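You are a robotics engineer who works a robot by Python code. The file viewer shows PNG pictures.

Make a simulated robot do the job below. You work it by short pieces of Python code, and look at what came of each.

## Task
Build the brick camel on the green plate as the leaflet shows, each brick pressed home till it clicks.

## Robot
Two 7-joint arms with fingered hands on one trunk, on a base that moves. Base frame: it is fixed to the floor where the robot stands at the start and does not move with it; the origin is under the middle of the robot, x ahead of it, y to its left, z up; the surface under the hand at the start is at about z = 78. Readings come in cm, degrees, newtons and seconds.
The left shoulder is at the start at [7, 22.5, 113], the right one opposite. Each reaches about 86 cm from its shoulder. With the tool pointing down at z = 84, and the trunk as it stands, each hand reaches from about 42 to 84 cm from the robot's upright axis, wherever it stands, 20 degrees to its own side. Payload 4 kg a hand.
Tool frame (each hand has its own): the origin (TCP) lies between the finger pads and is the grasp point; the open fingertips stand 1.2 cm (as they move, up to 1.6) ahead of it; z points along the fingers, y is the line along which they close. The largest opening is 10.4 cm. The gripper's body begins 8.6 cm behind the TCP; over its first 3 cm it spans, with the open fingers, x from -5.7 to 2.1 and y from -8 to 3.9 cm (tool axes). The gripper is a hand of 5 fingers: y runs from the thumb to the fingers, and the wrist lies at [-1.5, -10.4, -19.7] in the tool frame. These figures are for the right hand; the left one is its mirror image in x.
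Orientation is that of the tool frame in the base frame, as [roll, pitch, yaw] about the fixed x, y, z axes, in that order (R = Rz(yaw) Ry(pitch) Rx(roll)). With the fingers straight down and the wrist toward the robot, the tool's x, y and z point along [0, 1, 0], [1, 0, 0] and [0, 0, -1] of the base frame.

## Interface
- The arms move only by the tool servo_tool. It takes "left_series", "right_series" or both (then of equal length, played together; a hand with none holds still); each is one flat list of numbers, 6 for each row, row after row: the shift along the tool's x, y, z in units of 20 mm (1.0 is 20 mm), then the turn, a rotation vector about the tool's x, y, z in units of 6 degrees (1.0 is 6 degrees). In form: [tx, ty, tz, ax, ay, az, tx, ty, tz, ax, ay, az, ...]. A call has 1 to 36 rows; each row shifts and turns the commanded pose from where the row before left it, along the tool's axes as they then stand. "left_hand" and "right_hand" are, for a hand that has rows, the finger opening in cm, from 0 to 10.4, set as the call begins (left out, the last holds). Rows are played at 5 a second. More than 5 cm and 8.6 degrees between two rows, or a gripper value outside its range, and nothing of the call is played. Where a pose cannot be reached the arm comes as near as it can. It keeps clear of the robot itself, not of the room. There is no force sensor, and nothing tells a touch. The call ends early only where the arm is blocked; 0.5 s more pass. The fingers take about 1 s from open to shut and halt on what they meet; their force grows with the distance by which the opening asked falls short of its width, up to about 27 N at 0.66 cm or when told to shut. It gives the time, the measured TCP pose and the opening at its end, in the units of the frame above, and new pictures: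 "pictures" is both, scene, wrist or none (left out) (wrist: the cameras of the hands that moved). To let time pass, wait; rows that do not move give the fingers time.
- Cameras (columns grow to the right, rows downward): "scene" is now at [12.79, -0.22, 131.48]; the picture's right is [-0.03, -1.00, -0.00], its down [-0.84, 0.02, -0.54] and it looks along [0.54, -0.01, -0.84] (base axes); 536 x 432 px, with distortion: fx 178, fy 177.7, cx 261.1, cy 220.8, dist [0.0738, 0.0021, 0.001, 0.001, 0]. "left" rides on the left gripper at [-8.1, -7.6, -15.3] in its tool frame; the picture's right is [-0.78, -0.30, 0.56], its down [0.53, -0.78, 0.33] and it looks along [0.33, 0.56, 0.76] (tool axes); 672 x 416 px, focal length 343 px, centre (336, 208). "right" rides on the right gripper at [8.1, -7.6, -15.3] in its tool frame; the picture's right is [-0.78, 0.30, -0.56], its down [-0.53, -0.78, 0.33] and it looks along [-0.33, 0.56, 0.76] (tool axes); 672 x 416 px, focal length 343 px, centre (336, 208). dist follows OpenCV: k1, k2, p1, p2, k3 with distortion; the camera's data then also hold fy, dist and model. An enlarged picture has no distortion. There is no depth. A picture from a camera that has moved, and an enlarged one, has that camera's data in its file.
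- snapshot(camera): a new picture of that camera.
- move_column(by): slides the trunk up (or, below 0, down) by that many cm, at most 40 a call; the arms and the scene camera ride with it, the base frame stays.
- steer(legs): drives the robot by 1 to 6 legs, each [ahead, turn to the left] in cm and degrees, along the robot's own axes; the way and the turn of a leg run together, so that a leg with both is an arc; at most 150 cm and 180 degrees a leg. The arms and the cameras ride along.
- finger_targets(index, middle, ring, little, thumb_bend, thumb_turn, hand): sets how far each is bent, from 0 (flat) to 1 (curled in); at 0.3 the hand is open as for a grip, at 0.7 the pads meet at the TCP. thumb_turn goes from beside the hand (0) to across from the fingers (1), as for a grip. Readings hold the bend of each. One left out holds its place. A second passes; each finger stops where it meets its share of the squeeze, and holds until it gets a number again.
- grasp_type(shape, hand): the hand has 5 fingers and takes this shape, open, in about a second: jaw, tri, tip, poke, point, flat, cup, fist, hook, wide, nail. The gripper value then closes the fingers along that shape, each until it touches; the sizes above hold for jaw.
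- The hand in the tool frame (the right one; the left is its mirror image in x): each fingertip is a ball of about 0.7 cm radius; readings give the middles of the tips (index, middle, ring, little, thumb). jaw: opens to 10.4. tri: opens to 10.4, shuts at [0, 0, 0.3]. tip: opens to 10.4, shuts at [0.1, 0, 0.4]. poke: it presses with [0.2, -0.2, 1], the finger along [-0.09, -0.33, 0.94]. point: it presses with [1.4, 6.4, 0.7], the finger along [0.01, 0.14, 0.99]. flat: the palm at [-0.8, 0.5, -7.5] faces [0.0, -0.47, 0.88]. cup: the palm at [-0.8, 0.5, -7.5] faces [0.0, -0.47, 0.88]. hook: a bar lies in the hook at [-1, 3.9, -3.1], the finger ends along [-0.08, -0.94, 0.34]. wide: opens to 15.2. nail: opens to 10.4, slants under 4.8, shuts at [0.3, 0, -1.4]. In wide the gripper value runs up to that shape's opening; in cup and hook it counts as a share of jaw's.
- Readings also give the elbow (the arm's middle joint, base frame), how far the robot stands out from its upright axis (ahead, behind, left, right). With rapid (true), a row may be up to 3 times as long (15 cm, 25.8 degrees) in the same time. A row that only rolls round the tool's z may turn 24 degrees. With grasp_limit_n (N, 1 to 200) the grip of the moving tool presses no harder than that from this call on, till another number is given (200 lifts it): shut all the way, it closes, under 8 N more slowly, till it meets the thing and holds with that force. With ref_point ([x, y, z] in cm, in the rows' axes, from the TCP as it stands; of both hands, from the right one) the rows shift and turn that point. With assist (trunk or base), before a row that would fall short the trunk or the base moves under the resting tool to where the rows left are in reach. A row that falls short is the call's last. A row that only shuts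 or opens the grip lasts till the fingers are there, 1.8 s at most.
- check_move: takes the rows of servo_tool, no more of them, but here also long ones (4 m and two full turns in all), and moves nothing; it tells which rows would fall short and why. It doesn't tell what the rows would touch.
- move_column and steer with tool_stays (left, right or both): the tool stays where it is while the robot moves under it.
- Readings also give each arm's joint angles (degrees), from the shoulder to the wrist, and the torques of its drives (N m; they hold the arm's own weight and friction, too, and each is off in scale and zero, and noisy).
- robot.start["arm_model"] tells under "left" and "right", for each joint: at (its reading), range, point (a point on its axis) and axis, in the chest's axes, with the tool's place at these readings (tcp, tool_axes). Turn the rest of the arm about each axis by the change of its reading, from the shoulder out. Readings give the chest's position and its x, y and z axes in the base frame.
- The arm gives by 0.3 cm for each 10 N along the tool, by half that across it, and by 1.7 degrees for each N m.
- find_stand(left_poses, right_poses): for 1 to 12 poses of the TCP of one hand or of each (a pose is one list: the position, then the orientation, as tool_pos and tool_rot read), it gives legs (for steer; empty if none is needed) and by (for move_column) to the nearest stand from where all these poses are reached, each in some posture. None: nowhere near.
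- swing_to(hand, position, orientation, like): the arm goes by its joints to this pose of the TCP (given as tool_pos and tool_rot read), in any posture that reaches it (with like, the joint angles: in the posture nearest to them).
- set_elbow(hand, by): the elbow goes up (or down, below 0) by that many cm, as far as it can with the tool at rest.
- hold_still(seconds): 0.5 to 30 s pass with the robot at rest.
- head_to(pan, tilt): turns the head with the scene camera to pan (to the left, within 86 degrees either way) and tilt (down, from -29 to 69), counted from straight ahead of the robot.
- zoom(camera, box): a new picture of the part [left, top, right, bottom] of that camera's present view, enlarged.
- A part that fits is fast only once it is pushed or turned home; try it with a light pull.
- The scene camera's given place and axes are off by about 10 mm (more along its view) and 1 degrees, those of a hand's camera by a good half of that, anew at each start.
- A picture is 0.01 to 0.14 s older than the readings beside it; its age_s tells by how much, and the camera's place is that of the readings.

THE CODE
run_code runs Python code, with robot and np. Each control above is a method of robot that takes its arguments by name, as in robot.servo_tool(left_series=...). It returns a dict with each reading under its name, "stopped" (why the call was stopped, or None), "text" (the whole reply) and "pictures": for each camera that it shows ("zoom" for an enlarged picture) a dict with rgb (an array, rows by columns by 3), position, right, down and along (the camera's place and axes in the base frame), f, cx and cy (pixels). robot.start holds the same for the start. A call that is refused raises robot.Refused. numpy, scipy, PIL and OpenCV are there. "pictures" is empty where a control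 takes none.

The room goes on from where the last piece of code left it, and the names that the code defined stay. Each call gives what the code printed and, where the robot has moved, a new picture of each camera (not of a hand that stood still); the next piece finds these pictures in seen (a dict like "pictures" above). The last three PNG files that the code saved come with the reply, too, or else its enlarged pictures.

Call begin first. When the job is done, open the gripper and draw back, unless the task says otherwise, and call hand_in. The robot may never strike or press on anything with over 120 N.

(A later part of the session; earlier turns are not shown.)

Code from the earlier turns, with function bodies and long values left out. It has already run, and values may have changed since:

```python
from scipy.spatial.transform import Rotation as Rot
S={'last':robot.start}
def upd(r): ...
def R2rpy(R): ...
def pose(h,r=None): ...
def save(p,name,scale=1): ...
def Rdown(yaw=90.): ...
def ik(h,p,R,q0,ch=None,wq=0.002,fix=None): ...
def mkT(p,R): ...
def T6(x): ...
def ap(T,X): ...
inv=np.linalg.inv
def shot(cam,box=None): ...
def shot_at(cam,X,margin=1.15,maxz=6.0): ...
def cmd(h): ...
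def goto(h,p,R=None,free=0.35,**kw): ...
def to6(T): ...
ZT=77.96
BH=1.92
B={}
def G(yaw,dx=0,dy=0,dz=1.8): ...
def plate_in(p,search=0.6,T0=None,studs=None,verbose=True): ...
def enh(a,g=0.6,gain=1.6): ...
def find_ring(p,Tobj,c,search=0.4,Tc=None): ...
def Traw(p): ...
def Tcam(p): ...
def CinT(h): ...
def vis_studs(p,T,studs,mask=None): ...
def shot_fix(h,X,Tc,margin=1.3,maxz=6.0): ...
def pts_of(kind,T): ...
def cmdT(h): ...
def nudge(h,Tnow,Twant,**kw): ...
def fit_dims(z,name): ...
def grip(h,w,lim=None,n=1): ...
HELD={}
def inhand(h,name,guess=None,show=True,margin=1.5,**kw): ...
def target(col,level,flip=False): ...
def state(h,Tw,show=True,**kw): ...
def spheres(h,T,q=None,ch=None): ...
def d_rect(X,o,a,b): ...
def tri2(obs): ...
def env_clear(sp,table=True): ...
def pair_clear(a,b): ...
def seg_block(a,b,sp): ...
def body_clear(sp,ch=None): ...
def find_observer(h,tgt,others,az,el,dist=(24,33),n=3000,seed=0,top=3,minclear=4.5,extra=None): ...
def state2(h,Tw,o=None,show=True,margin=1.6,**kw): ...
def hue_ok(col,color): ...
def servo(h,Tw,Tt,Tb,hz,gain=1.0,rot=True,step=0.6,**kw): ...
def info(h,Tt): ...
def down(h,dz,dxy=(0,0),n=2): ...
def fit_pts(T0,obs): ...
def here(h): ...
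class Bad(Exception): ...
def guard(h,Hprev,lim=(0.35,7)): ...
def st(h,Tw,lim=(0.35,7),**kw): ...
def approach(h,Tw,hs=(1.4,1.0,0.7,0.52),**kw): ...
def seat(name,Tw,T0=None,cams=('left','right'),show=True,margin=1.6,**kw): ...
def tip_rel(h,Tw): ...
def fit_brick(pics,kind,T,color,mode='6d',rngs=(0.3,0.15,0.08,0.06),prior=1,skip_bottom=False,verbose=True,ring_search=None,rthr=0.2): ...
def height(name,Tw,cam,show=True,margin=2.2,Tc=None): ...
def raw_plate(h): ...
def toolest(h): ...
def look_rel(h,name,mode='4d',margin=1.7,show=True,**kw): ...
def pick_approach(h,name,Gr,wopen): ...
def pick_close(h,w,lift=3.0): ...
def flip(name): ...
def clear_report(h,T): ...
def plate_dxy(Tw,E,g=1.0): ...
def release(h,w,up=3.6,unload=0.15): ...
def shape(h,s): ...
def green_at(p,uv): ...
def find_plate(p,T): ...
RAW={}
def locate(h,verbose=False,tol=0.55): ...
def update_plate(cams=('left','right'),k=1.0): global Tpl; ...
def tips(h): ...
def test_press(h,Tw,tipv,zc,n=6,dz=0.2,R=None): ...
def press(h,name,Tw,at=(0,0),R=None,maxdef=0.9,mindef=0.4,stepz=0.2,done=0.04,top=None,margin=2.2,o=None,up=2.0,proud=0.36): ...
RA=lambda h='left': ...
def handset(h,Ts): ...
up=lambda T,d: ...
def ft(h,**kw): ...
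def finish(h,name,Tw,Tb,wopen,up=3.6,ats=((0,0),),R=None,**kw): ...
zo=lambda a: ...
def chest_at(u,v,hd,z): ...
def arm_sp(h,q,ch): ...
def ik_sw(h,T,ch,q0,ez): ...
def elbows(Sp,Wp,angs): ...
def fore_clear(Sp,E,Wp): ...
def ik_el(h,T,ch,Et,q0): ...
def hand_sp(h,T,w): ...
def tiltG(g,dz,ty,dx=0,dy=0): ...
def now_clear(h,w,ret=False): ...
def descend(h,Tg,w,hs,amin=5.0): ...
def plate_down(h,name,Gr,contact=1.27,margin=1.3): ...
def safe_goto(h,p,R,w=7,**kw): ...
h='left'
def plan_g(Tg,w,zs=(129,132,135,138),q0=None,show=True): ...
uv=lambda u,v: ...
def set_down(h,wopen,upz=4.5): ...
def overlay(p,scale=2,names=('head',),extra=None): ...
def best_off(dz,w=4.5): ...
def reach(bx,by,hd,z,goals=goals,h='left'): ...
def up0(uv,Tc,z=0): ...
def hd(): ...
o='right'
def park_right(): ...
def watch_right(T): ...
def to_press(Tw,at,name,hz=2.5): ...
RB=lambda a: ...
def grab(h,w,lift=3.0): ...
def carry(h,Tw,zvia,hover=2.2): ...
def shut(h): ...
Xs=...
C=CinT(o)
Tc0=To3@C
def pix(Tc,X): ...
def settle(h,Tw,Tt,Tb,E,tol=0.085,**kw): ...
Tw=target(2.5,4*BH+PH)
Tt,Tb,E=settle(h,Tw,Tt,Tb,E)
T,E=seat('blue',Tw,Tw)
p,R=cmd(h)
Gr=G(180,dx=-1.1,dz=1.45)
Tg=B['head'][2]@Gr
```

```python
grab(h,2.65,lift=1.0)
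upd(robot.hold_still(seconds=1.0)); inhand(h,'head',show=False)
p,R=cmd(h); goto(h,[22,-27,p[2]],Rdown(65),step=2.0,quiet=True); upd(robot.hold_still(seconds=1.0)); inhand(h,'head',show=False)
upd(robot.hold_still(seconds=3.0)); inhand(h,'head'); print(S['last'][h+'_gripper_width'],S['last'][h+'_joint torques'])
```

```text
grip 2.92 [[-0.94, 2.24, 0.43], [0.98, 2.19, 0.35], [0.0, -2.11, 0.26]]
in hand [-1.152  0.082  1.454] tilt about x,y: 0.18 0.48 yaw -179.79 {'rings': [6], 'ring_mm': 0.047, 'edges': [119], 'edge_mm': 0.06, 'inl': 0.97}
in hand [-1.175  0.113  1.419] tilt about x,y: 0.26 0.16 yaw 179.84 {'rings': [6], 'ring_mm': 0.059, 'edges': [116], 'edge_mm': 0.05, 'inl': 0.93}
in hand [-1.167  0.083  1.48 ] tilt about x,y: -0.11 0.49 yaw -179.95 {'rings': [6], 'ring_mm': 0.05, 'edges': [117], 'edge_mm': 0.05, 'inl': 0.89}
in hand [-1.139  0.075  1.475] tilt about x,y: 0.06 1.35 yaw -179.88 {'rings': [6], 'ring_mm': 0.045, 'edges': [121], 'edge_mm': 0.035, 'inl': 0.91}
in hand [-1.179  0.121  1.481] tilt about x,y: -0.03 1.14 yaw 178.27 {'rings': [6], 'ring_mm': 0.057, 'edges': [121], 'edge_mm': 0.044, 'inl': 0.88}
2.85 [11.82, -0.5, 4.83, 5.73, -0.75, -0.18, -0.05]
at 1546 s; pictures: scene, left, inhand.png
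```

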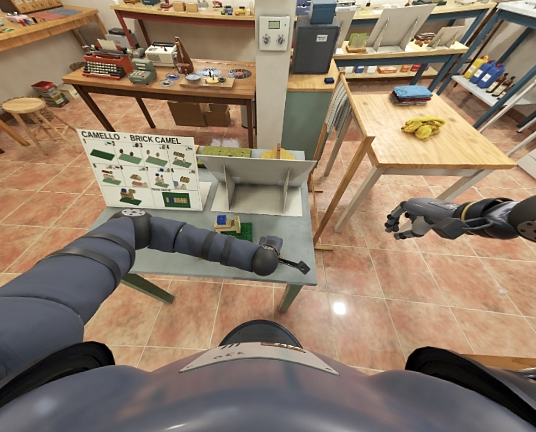

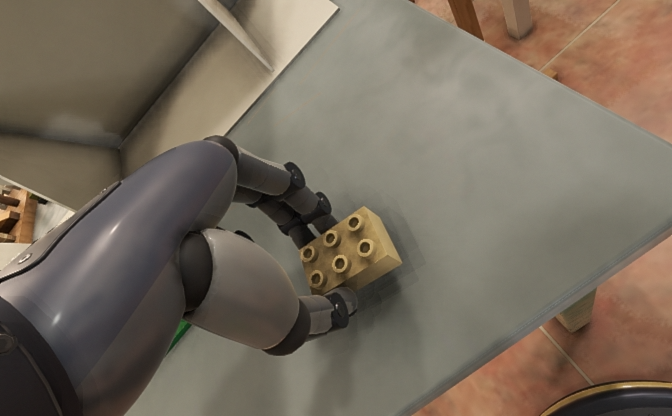

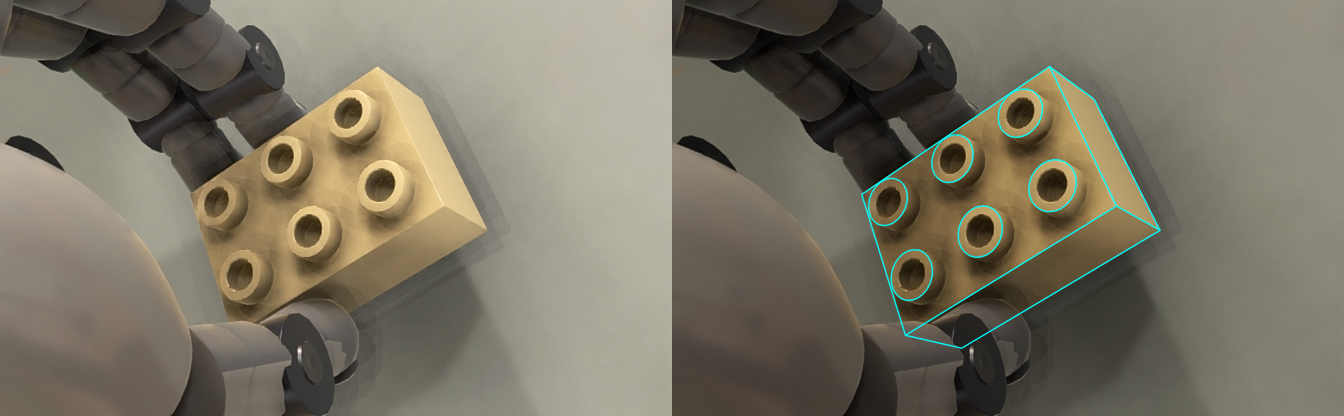

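```python
Tt=toolest(h); Tb=Tt@HELD[h][1]; print(Tb[:3,3])
down(h,Tb[2,3]-ZT-0.15,n=4)
def rd(): 
    T=np.mean([Traw(shot(h))[:3,3] for _ in range(1)],0); return S['last'][h+'_joint torques']
for i in range(5):
    down(h,0.2); inhand(h,'head',show=False); print('   cmd z %.2f'%cmd(h)[0][2],'brick-based tcp z %.2f'%(ZT+HELD[h][1][2,3]),S['last'][h+'_joint torques'],S['last'][h+'_gripper_width'])
    if HELD[h][1][2,3]<1.2: break
down(h,-0.8,n=3); inhand(h,'head')
```

```text
[ 21.809 -28.03   79.665]
in hand [-1.157  0.052  1.427] tilt about x,y: -0.26 0.47 yaw 179.58 {'rings': [6], 'ring_mm': 0.076, 'edges': [119], 'edge_mm': 0.028, 'inl': 0.97}
   cmd z 79.38 brick-based tcp z 79.39 [11.55, -0.57, 4.38, 5.45, -0.6, -0.15, -0.07] 2.84
in hand [-1.134  0.059  1.377] tilt about x,y: -0.32 0.49 yaw 179.46 {'rings': [6], 'ring_mm': 0.072, 'edges': [122], 'edge_mm': 0.027, 'inl': 0.96}
   cmd z 79.18 brick-based tcp z 79.34 [10.81, 0.1, 4.01, 5.18, -0.6, -0.21, -0.05] 2.84
in hand [-1.131  0.063  1.299] tilt about x,y: -0.18 0.58 yaw 179.45 {'rings': [6], 'ring_mm': 0.08, 'edges': [118], 'edge_mm': 0.026, 'inl': 0.99}
   cmd z 78.98 brick-based tcp z 79.26 [9.46, 0.03, 3.37, 4.71, -0.25, -0.17, -0.06] 2.87
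in hand [-1.133  0.11   1.183] tilt about x,y: -0.15 0.59 yaw 179.46 {'rings': [6], 'ring_mm': 0.053, 'edges': [122], 'edge_mm': 0.03, 'inl': 0.98}
   cmd z 78.78 brick-based tcp z 79.14 [9.11, 0.21, 2.59, 5.09, 0.05, -0.1, -0.12] 2.91
in hand [-1.153  0.074  1.272] tilt about x,y: -0.53 0.44 yaw 178.20 {'rings': [6], 'ring_mm': 0.068, 'edges': [121], 'edge_mm': 0.027, 'inl': 0.95}
at 1556 s; pictures: scene, left, inhand.png
```

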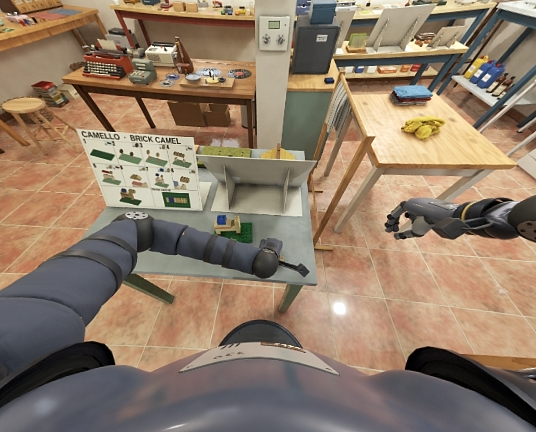

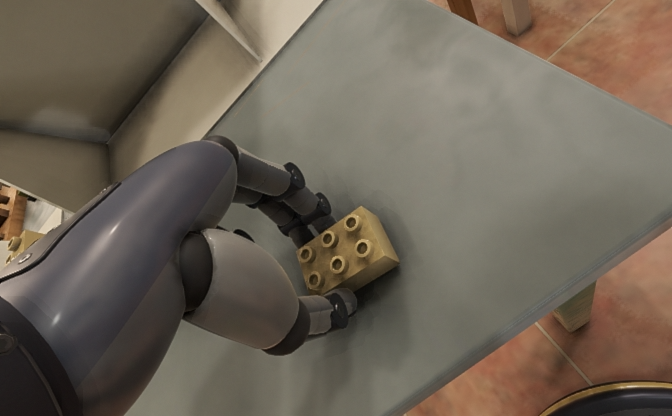

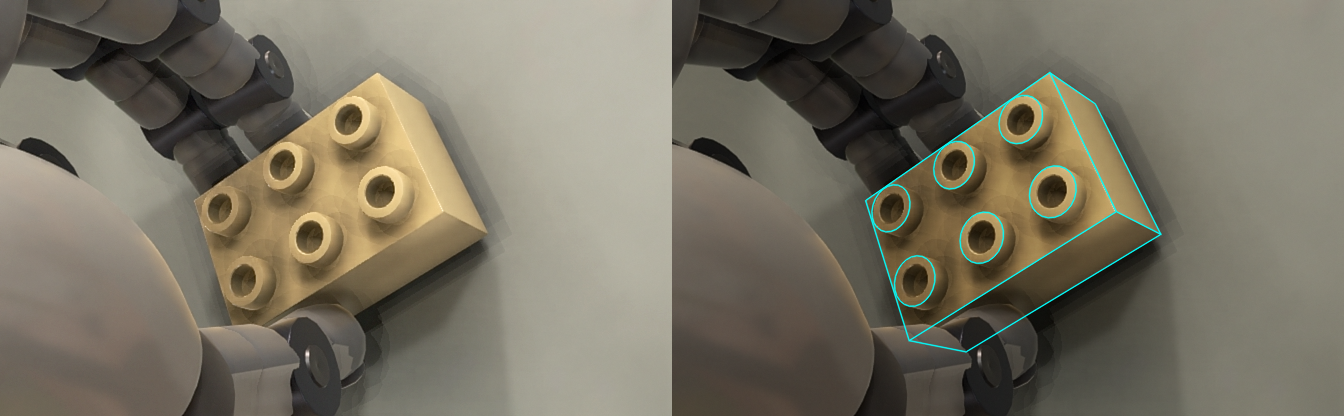

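```python
Tw=target(7,5*BH)
Lh=[Tw@inv(HELD[h][1]),up(Tw@inv(HELD[h][1]),2.5),up(Tw@inv(HELD[h][1]),-0.8),target(6,5*BH)@G(90,dz=3.5),target(6,5*BH)@G(90,dz=6)]
oth=handset('left',Lh)
for dpos in ([0,-0.5,0.5],[-2,-3,0],[-3,-3,-1],[-2,-4,-2],[-3,-4,-3]):
    for ax in (4,8):
        Tc=mkT(Tc0[:3,3]+dpos,Tc0[:3,:3]@Rot.from_euler('xy',[ax,0],degrees=True).as_matrix()); T_=Tc@inv(C)
        q,e=ik(o,T_[:3,3],T_[:3,:3],[6,25,-30,121,20,-52,10]); sp=spheres(o,T_,q); P=pix(Tc,Xs)
        print(dpos,ax,'e %.2f env %.1f other %.1f'%(e,min(env_clear(sp).values()),pair_clear(sp,oth)),P.min(0).round(0),P.max(0).round(0),q.round(0).tolist())
carry(h,Tw,95,2.4)
```

```text
[0, -0.5, 0.5] 4 e 0.00 env 11.4 other 4.0 [44. 18.] [273. 271.] [8.0, 26.0, -30.0, 121.0, 23.0, -49.0, 9.0]
[0, -0.5, 0.5] 8 e 0.00 env 11.3 other 3.1 [47. 49.] [274. 296.] [9.0, 27.0, -30.0, 121.0, 25.0, -45.0, 7.0]
[-2, -3, 0] 4 e 0.00 env 11.3 other 6.1 [50. -3.] [265. 234.] [4.0, 31.0, -27.0, 124.0, 26.0, -46.0, 8.0]
[-2, -3, 0] 8 e 0.00 env 12.1 other 5.1 [55. 28.] [267. 258.] [5.0, 32.0, -28.0, 123.0, 28.0, -42.0, 7.0]
[-3, -3, -1] 4 e 0.00 env 10.3 other 6.7 [ 65. -12.] [279. 221.] [1.0, 32.0, -27.0, 124.0, 25.0, -44.0, 8.0]
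[-3, -3, -1] 8 e 0.00 env 11.1 other 5.7 [70. 20.] [281. 245.] [2.0, 33.0, -28.0, 124.0, 27.0, -40.0, 7.0]
[-2, -4, -2] 4 e 0.00 env 9.3 other 8.0 [ 47. -37.] [269. 208.] [3.0, 33.0, -27.0, 121.0, 27.0, -41.0, 7.0]
[-2, -4, -2] 8 e 0.00 env 10.1 other 7.1 [53. -2.] [271. 232.] [4.0, 34.0, -29.0, 120.0, 30.0, -37.0, 6.0]
[-3, -4, -3] 4 e 0.00 env 8.3 other 8.7 [ 63. -45.] [284. 196.] [0.0, 34.0, -27.0, 121.0, 26.0, -39.0, 7.0]
[-3, -4, -3] 8 e 0.00 env 9.1 other 7.7 [ 69. -10.] [285. 220.] [2.0, 35.0, -29.0, 121.0, 29.0, -35.0, 6.0]
   z 95.0 q [72, 15, -93, 123, 34, -95, 91] elbow [ 27.   7. 114.] arm {} hand {}
   z 95.0 q [74, 36, -88, 116, 39, -83, 84] elbow [ 25.  19. 116.] arm {} hand {}
in hand [-1.128  0.109  1.358] tilt about x,y: -0.01 0.57 yaw 179.57 {'rings': [6], 'ring_mm': 0.053, 'edges': [122], 'edge_mm': 0.037, 'inl': 0.98}
   z 91.8 q [71, 36, -90, 114, 34, -82, 87] elbow [ 24.  19. 114.] arm {} hand {}
at 1563 s; pictures: scene, left, 5502_zoom.png
```

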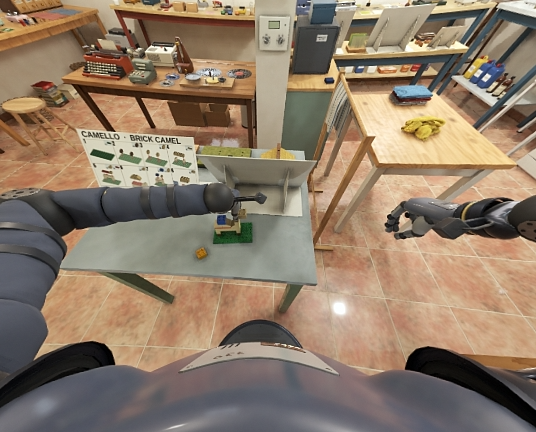

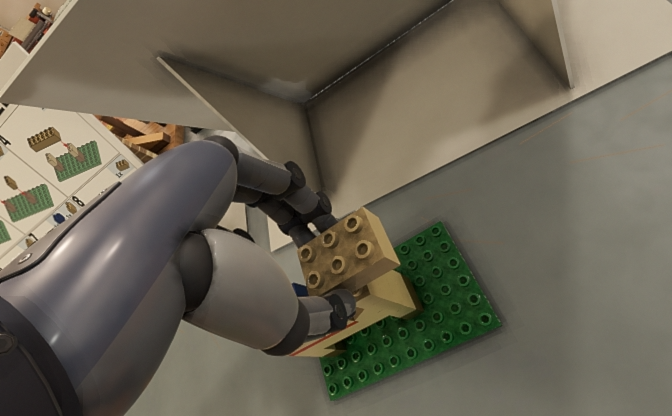

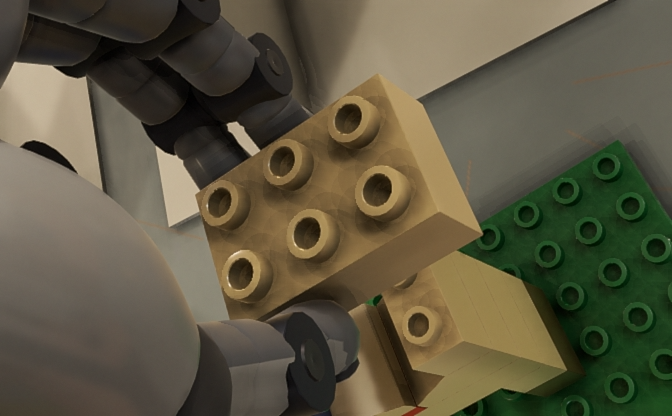

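```python
To5=mkT(Tc0[:3,3]+[-2,-3,0],Tc0[:3,:3]@Rot.from_euler('xy',[8,0],degrees=True).as_matrix())@inv(C)
watch_right(To5)
update_plate(k=0.7); Tw=target(7,5*BH)
Tt,Tb,E=approach(h,Tw,hs=(1.5,0.95,0.62))
```

```text
plate [ 37.012 -12.681  78.959] -97.27 spread [0.007 0.    0.01 ] moved [0.086 0.074] -0.19
vs seat mm [-0.15 -2.77 22.98] deg [0.74 0.51 0.46] | in hand [-1.14  0.05  1.33] -0.3 1.2 179.3 {'rings': [6, 6], 'ring_mm': 0.116, 'edges': [122, 115], 'edge_mm': 0.056, 'inl': 0.91}
vs seat mm [ 0.74  1.   14.86] deg [-0.89  1.67  1.32] | in hand [-1.1   0.14  1.39] 0.4 2.8 178.1 {'rings': [6, 6], 'ring_mm': 0.142, 'edges': [120, 109], 'edge_mm': 0.055, 'inl': 0.93}
vs seat mm [-0.86 -1.01 10.63] deg [-0.23  0.12 -1.46] | in hand [-1.11  0.06  1.4 ] 0.5 2.6 179.5 {'rings': [6, 6], 'ring_mm': 0.098, 'edges': [125, 112], 'edge_mm': 0.072, 'inl': 0.92}
vs seat mm [0.44 0.2  6.  ] deg [ 0.03 -0.11  0.16] | in hand [-1.11  0.05  1.39] 0.7 2.9 179.2 {'rings': [6, 6], 'ring_mm': 0.08, 'edges': [124, 115], 'edge_mm': 0.077, 'inl': 0.93}
at 1573 s; pictures: scene, right, left, state.png
```

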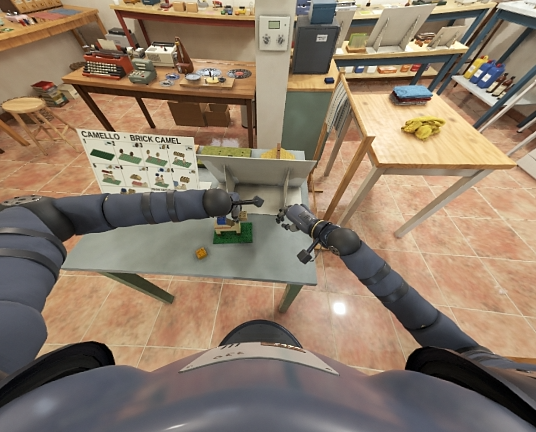

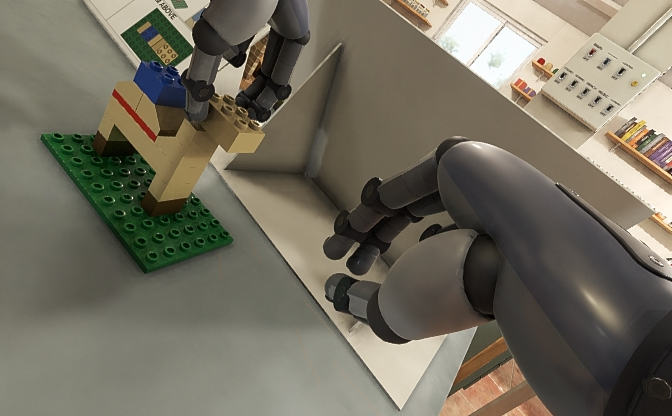

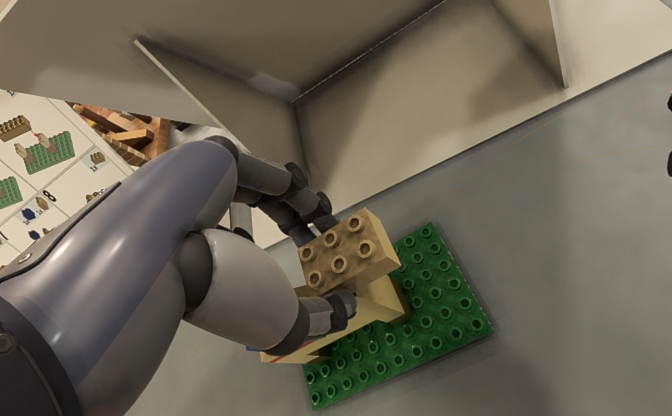

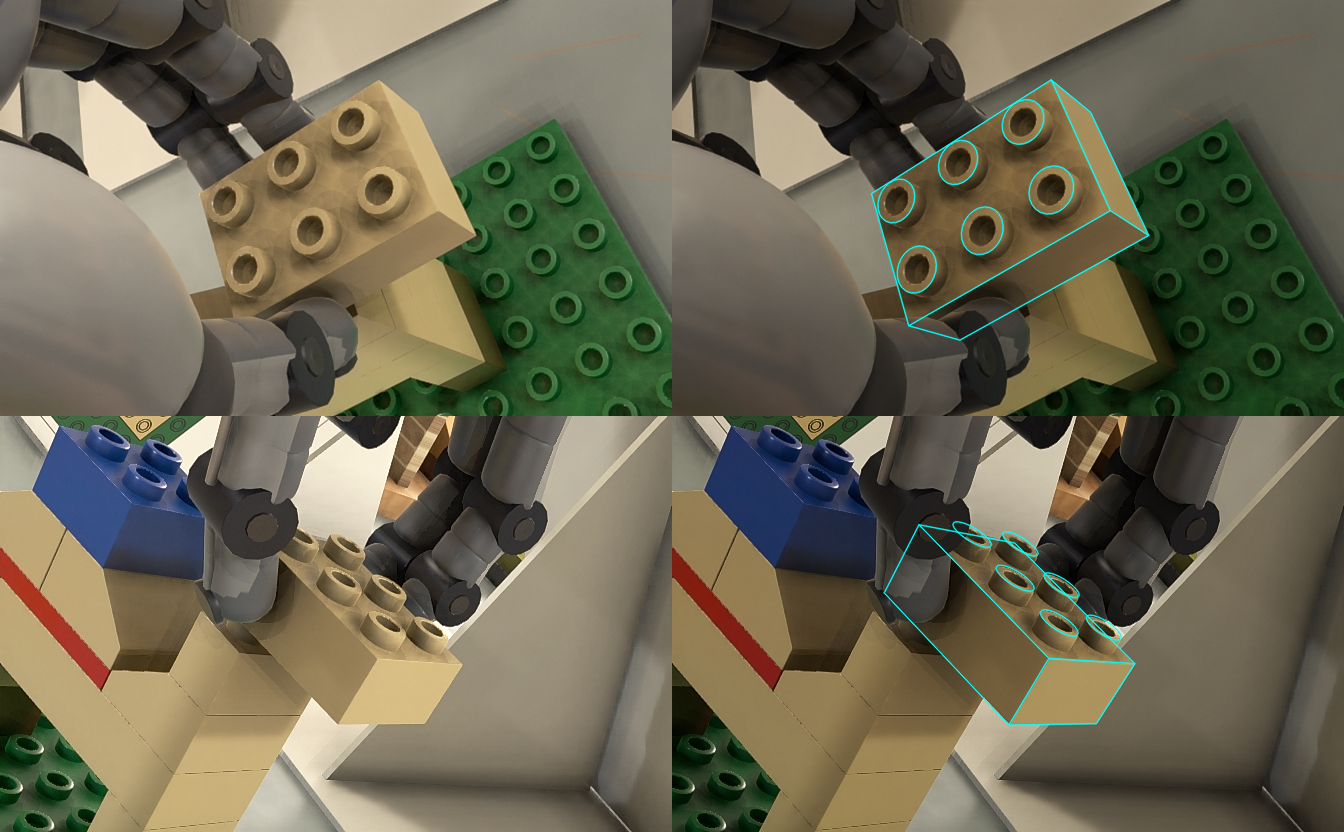

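```python
def neck_h(Tb): return ap(inv(Tw)@Tb,[-1.6,0,0])[0]-[-1.6,0,0]
down(h,E[2]-0.40,dxy=plate_dxy(Tw,E,0.6)); Tt,Tb,E=st(h,Tw); print('   at studs mm',neck_h(Tb)*10); info(h,Tt)
for i in range(7):
    n_=neck_h(Tb)
    if np.hypot(*n_[:2])>0.11 or np.abs(E[3:5]).max()>6 or HELD[h][1][2,3]<0.75 or n_[2]<0.04: break
    down(h,0.16); Tt,Tb,E=st(h,Tw); print('   at studs mm',neck_h(Tb)*10); info(h,Tt)
```

```text
vs seat mm [0.09 0.72 4.57] deg [-0.04  0.03  0.28] | in hand [-1.13  0.07  1.34] 0.8 3.0 179.1 {'rings': [6, 6], 'ring_mm': 0.114, 'edges': [122, 114], 'edge_mm': 0.067, 'inl': 0.92}
   at studs mm [0.088 0.637 4.577]
   tool-cmd mm [-0.8   0.64  0.38] [-0.19 -0.04  0.01] tq [12.64, 1.78, 5.52, 4.08, -0.7, -0.09, -0.02] w 2.77
vs seat mm [ 0.23 -0.    3.08] deg [ 0.01  1.26 -0.06] | in hand [-1.08  0.09  1.37] 0.7 4.3 179.3 {'rings': [6, 6], 'ring_mm': 0.058, 'edges': [123, 114], 'edge_mm': 0.081, 'inl': 0.94}
   at studs mm [0.233 0.014 3.436]
   tool-cmd mm [-1.72  0.19  0.78] [-0.13 -0.09  0.19] tq [12.68, 2.0, 5.3, 4.01, -0.5, -0.22, -0.08] w 2.72
vs seat mm [ 0.18 -0.13  2.17] deg [-0.35  4.28 -0.24] | in hand [-1.03  0.07  1.38] 1.1 7.3 179.6 {'rings': [6, 6], 'ring_mm': 0.066, 'edges': [122, 113], 'edge_mm': 0.08, 'inl': 0.91}
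   at studs mm [ 0.225 -0.062  3.369]
   tool-cmd mm [-1.74 -0.28  1.61] [-0.14 -0.06  0.12] tq [12.31, 1.29, 5.44, 4.59, -0.53, 0.14, -0.03] w 2.77
vs seat mm [0.07 0.2  1.36] deg [0.44 6.15 0.18] | in hand [-0.99  0.1   1.39] 0.4 9.3 179.1 {'rings': [6, 6], 'ring_mm': 0.049, 'edges': [119, 111], 'edge_mm': 0.063, 'inl': 0.9}
   at studs mm [0.167 0.149 3.07 ]
   tool-cmd mm [-1.76 -0.61  2.52] [-0.15 -0.16  0.21] tq [11.84, 2.13, 4.51, 4.12, -0.4, -0.04, 0.0] w 2.68
at 1579 s; pictures: scene, left, state.png
```

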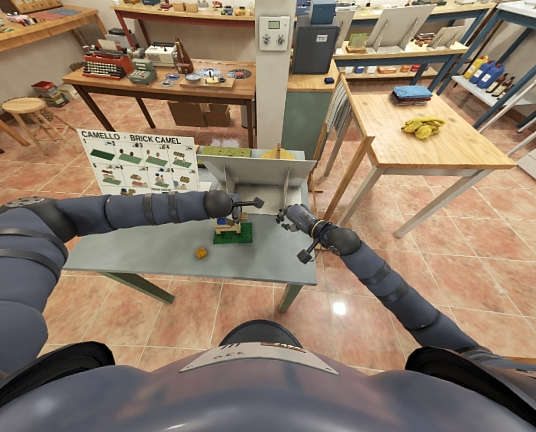

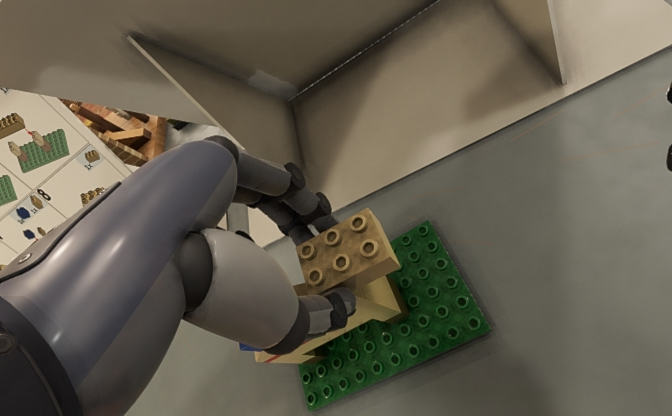

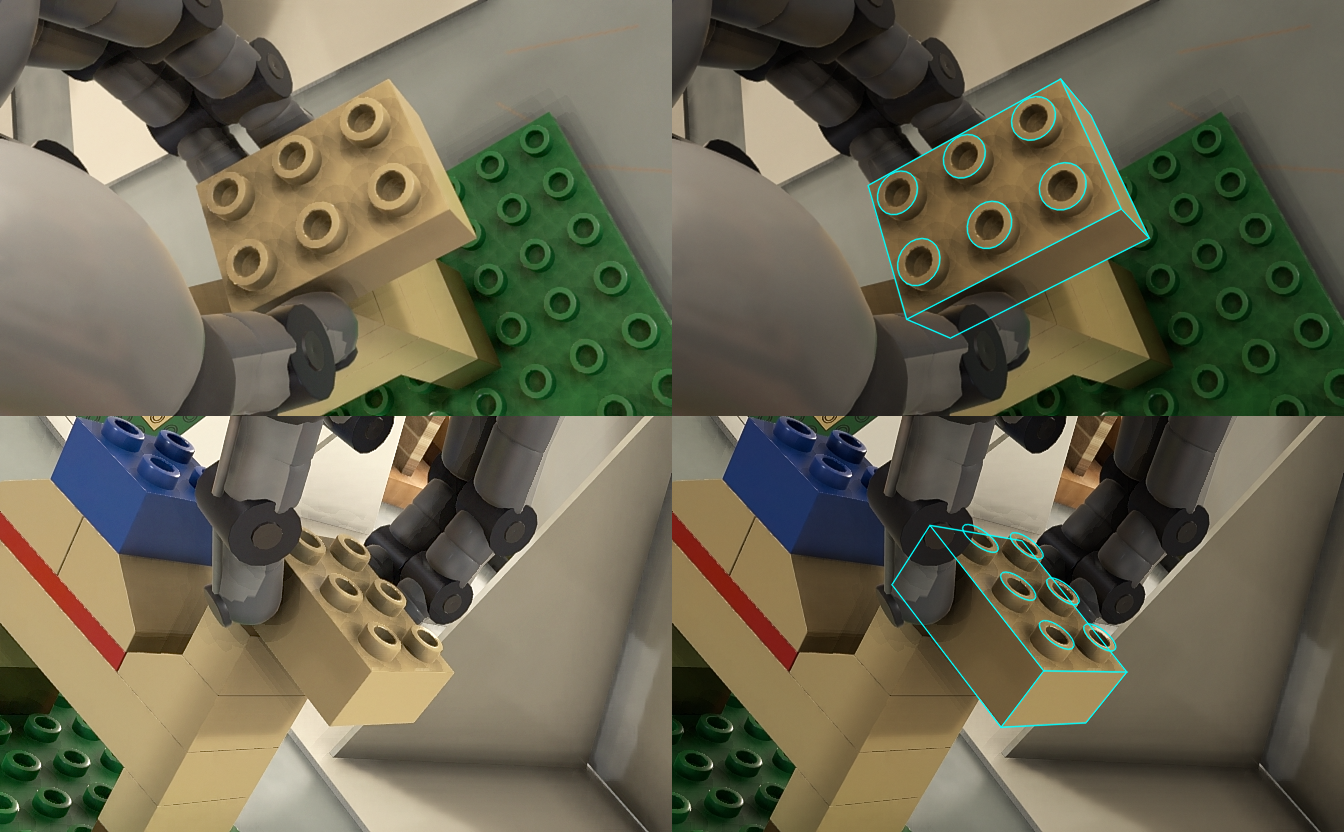

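```python
def roll_back(deg,dz=0.0,dx=0.0):
    P=Tw@T6([-1.6,0,0.3,0,0,0]); D=P@T6([dx,0,-dz,0,-deg,0])@inv(P)
    Tn=D@cmdT(h); goto(h,Tn[:3,3],Tn[:3,:3],free=0,quiet=True,nmin=4,extra=1,step=0.3,astep=2); upd(robot.hold_still(seconds=0.5))
roll_back(6,0.05); Tt,Tb,E=st(h,Tw); print('   at studs mm',neck_h(Tb)*10); info(h,Tt)
for i in range(4):
    n_=neck_h(Tb)
    if np.hypot(*n_[:2])>0.11 or np.abs(E[3:5]).max()>7 or HELD[h][1][2,3]<0.75 or n_[2]<0.04: break
    roll_back(float(np.clip(E[4]*0.7,0,3)),0.16); Tt,Tb,E=st(h,Tw); print('   at studs mm',neck_h(Tb)*10); info(h,Tt)
```

```text
vs seat mm [ 0.3  -0.13  1.81] deg [0.54 4.66 0.11] | in hand [-0.99  0.04  1.34] 0.2 13.4 179.3 {'rings': [6, 6], 'ring_mm': 0.072, 'edges': [97, 106], 'edge_mm': 0.083, 'inl': 0.89}
   at studs mm [ 0.353 -0.163  3.109]
   tool-cmd mm [-1.47 -0.68  1.42] [-0.05  0.27  0.09] tq [11.01, 2.84, 4.33, 4.14, -0.42, -0.17, -0.07] w 2.77
vs seat mm [ 0.5  -0.56  2.2 ] deg [0.7  3.59 0.12] | in hand [-0.98  0.07  1.33] 0.2 15.4 179.1 {'rings': [6, 6], 'ring_mm': 0.102, 'edges': [101, 112], 'edge_mm': 0.08, 'inl': 0.9}
   at studs mm [ 0.528 -0.6    3.196]
   tool-cmd mm [-2.19 -0.72  2.56] [-0.09  0.15  0.3 ] tq [10.89, 3.12, 4.27, 4.46, -0.31, -0.09, -0.08] w 2.77
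vs seat mm [ 0.21 -0.53  0.65] deg [0.1  7.25 0.03] | in hand [-0.85  0.06  1.3 ] 1.0 21.5 179.7 {'rings': [6, 6], 'ring_mm': 0.102, 'edges': [101, 110], 'edge_mm': 0.081, 'inl': 0.94}
   at studs mm [ 0.343 -0.538  2.665]
   tool-cmd mm [-2.31 -1.7   1.98] [-0.28  0.26  0.01] tq [10.76, 3.28, 4.42, 3.93, -0.61, -0.32, -0.14] w 2.85
at 1585 s; pictures: scene, left, state.png
```

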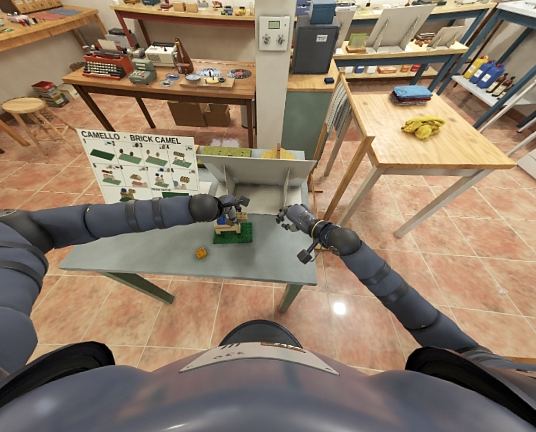

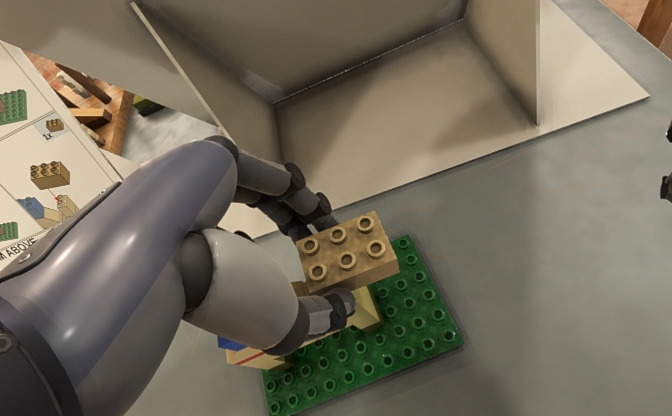

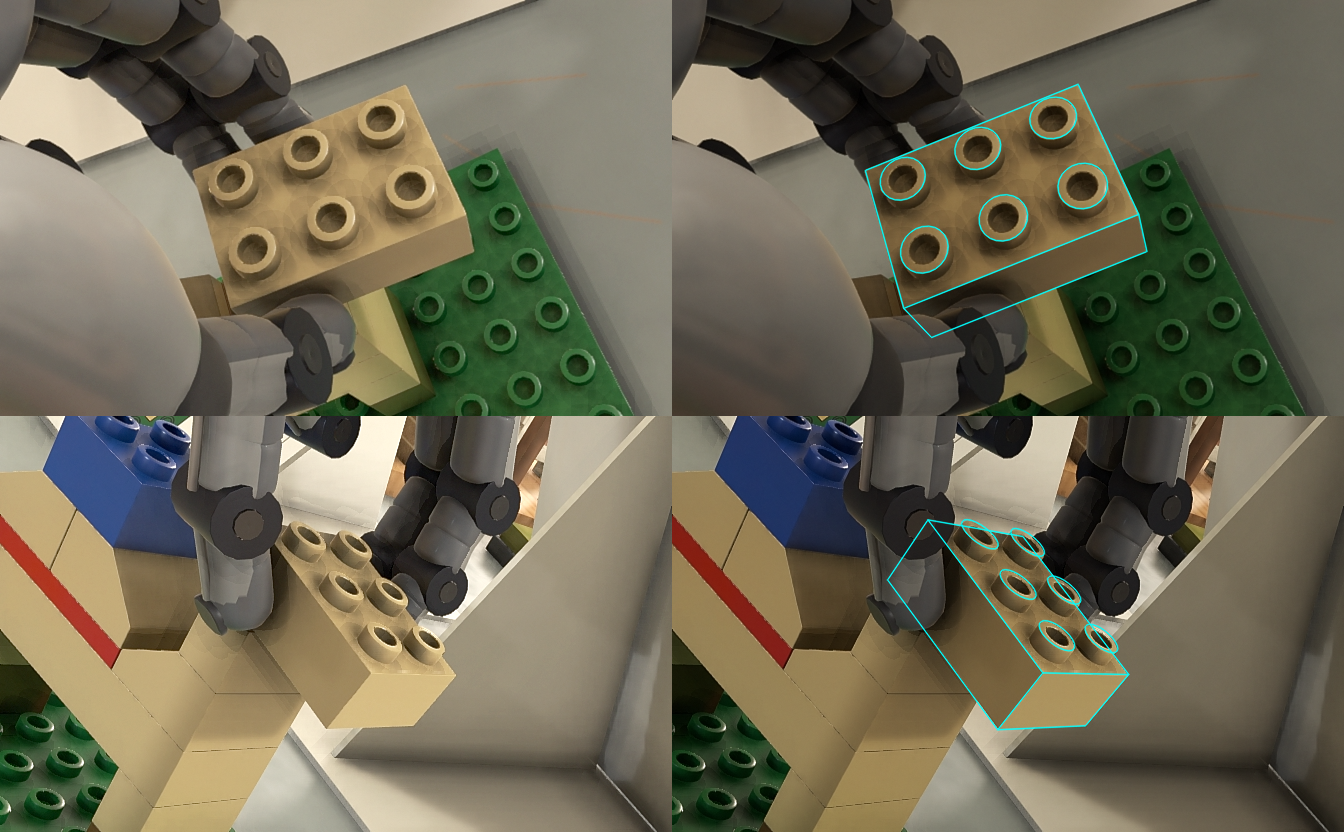

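```python
print(ap(inv(HELD[h][1]),np.array(S['last'][h+'_fingertips'])).round(2), R2rpy(pose(h)[1]))
Xn=ap(Tw,[[-2.6,-1.6,-1],[0,-1.6,1.5],[-2.6,1.6,1],[0,1.6,-1]])
save(shot_fix(o,Xn,locate(o),1.3),'a.png',2)
save(shot_at('scene',Xn,1.5),'b.png',2)
```

```text
[[-0.29  2.06  0.93]
 [-1.92  2.06  0.25]
 [-5.93 -0.54  6.  ]
 [-7.29 -0.67  6.08]
 [-1.21 -2.12  0.59]] [179.4  14.4  82.4]
at 1585 s; pictures: a.png, b.png
```

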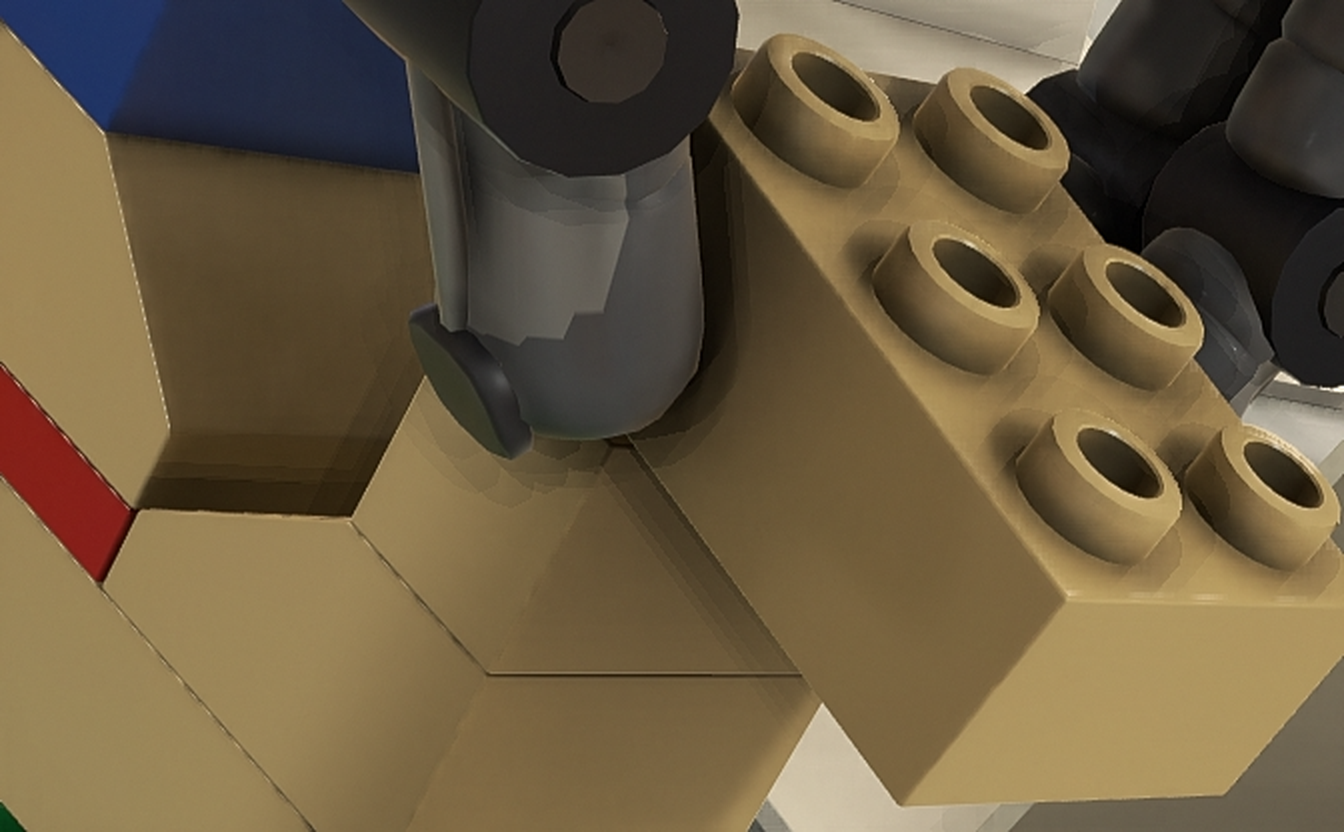

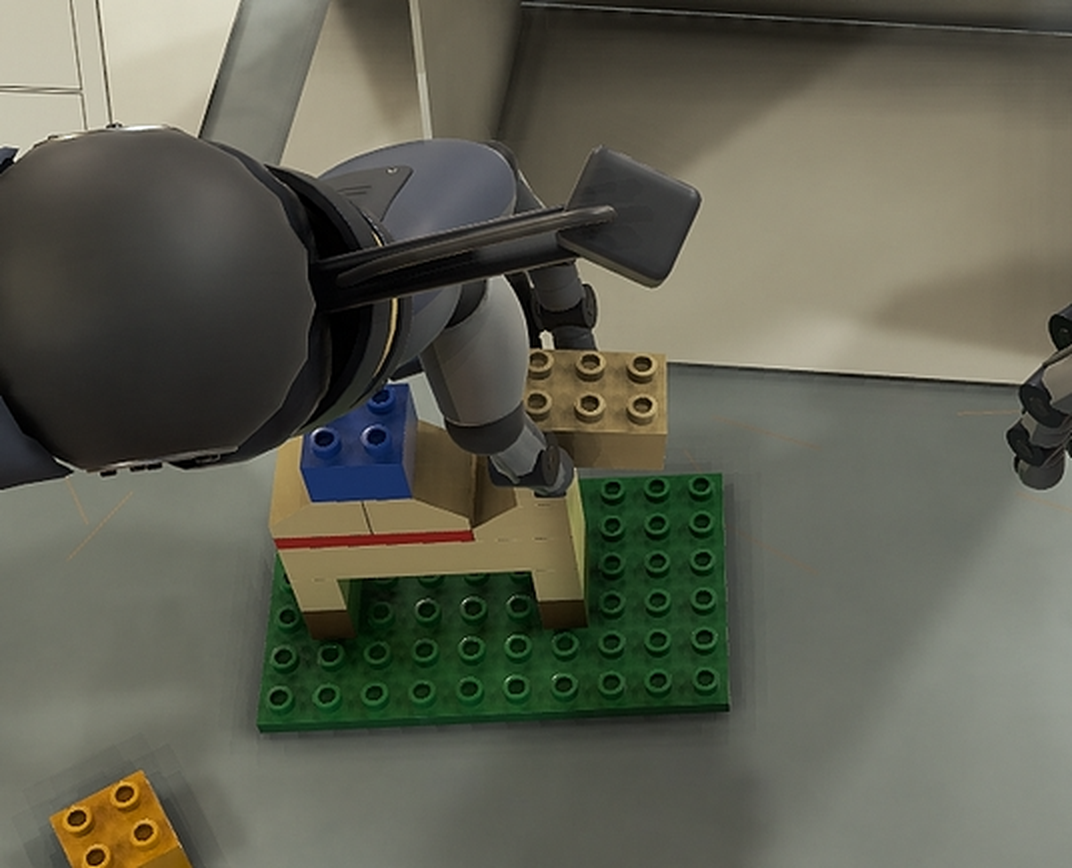

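```python
locate(o); P0=RAW[o].copy()
for d in (0.18,0.15,0.15):
    down(h,-d); Tt,Tb,E=st(h,Tw); print('   at studs mm',neck_h(Tb)*10,'plate moved (mm,deg)',(to6(inv(P0)@RAW[o])*[10,10,10,1,1,1]).round(2)); info(h,Tt)
```

```text
vs seat mm [ 0.19 -0.49  0.68] deg [ 0.2   7.07 -0.09] | in hand [-0.87  0.03  1.34] 0.7 21.2 179.9 {'rings': [6, 6], 'ring_mm': 0.106, 'edges': [103, 112], 'edge_mm': 0.077, 'inl': 0.92}
   at studs mm [ 0.307 -0.472  2.649] plate moved (mm,deg) [-1.04 -0.14  0.06  0.01  0.02  0.01]
   tool-cmd mm [-1.93 -1.43  0.53] [-0.18  0.36 -0.14] tq [12.55, 3.17, 5.3, 4.66, -0.56, 0.04, -0.09] w 2.7
vs seat mm [ 0.17 -0.4   0.69] deg [ 0.15  6.64 -0.15] | in hand [-0.85  0.07  1.42] 0.8 20.4 179.6 {'rings': [6, 6], 'ring_mm': 0.092, 'edges': [101, 113], 'edge_mm': 0.082, 'inl': 0.88}
   at studs mm [ 0.281 -0.358  2.54 ] plate moved (mm,deg) [ 0.06 -0.13  0.23 -0.21 -0.46  0.22]
   tool-cmd mm [-2.18 -1.42 -0.03] [-0.17  0.67  0.19] tq [12.85, 2.27, 5.94, 5.28, -0.9, 0.09, 0.04] w 2.6
vs seat mm [ 0.2  -0.4   0.68] deg [ 0.44  6.69 -0.24] | in hand [-0.86  0.06  1.42] 1.0 20.2 179.9 {'rings': [6, 6], 'ring_mm': 0.1, 'edges': [102, 110], 'edge_mm': 0.071, 'inl': 0.89}
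   at studs mm [ 0.308 -0.339  2.54 ] plate moved (mm,deg) [ 0.54 -0.44  0.99 -0.66 -0.77  0.11]
   tool-cmd mm [-2.21 -1.44 -1.52] [-0.6   1.    0.16] tq [12.74, 2.42, 6.2, 4.86, -0.8, 0.2, -0.03] w 2.61
at 1589 s; pictures: scene, left, state.png
```

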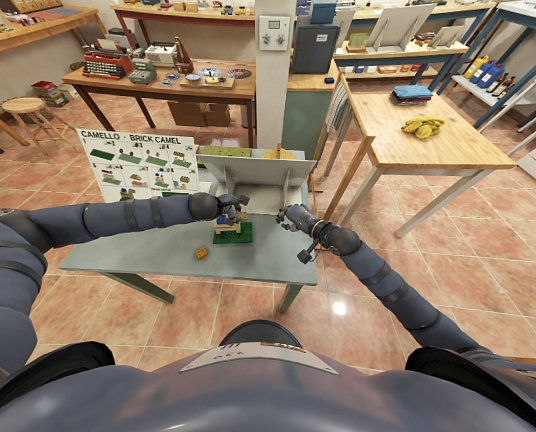

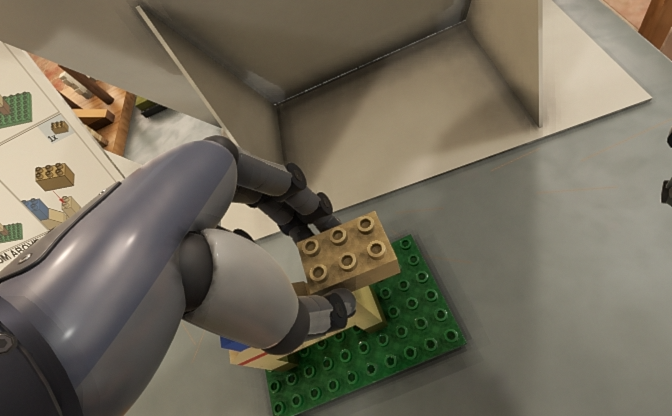

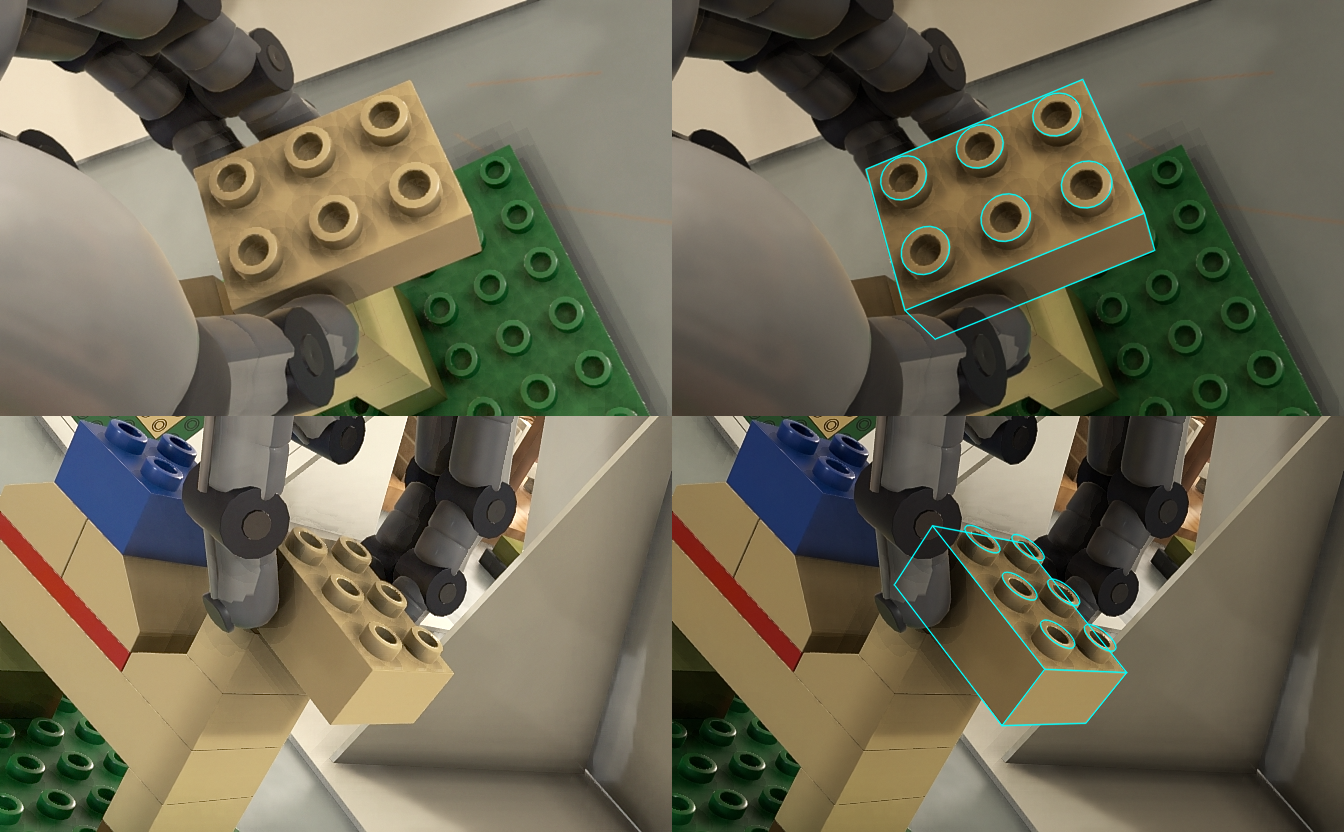

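```python
down(h,0.3); Tt,Tb,E=st(h,Tw,show=False); print('   at studs mm',neck_h(Tb)*10,'plate',(to6(inv(P0)@RAW[o])*[10,10,10,1,1,1]).round(2))
grip(h,3.5,200,n=4)
T,E=seat('head',Tw,Tb,show=False); print(neck_h(T)*10)
grip(h,4.5,200,n=4); HELD.pop(h)
p,R=cmd(h); goto(h,p+[0,0,4.5],R,step=1.0,quiet=True,free=0); upd(robot.hold_still(seconds=0.5))
T,E=seat('head',Tw,T); print(neck_h(T)*10)
```

```text
vs seat mm [ 0.25 -0.56  0.55] deg [ 0.62  7.35 -0.28] | in hand [-0.87  0.04  1.32] 0.3 21.4 179.5 {'rings': [6, 6], 'ring_mm': 0.114, 'edges': [102, 112], 'edge_mm': 0.073, 'inl': 0.92}
   at studs mm [ 0.386 -0.489  2.596] plate [-0.91  0.47 -0.39 -0.1  -0.11  0.5 ]
grip 3.58 [[-0.81, 2.38, 0.28], [0.89, 2.44, 0.4], [0.07, -2.52, 0.32]]
head vs seat mm [ 0.12 -0.39  0.48] deg [ 0.65  7.47 -0.2 ] {'rings': [6, 6], 'ring_mm': 0.095, 'edges': [117, 116], 'edge_mm': 0.087, 'inl': 0.89}
[ 0.257 -0.347  2.557]
grip 4.45 [[-0.78, 2.97, 0.35], [0.89, 2.82, 0.36], [-0.01, -2.94, 0.39]]
head vs seat mm [ 0.18 -0.41  0.45] deg [ 0.55  7.22 -0.27] {'rings': [6, 6], 'ring_mm': 0.103, 'edges': [98, 133], 'edge_mm': 0.093, 'inl': 0.9}
[ 0.303 -0.344  2.463]
at 1596 s; pictures: scene, left, state.png
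```

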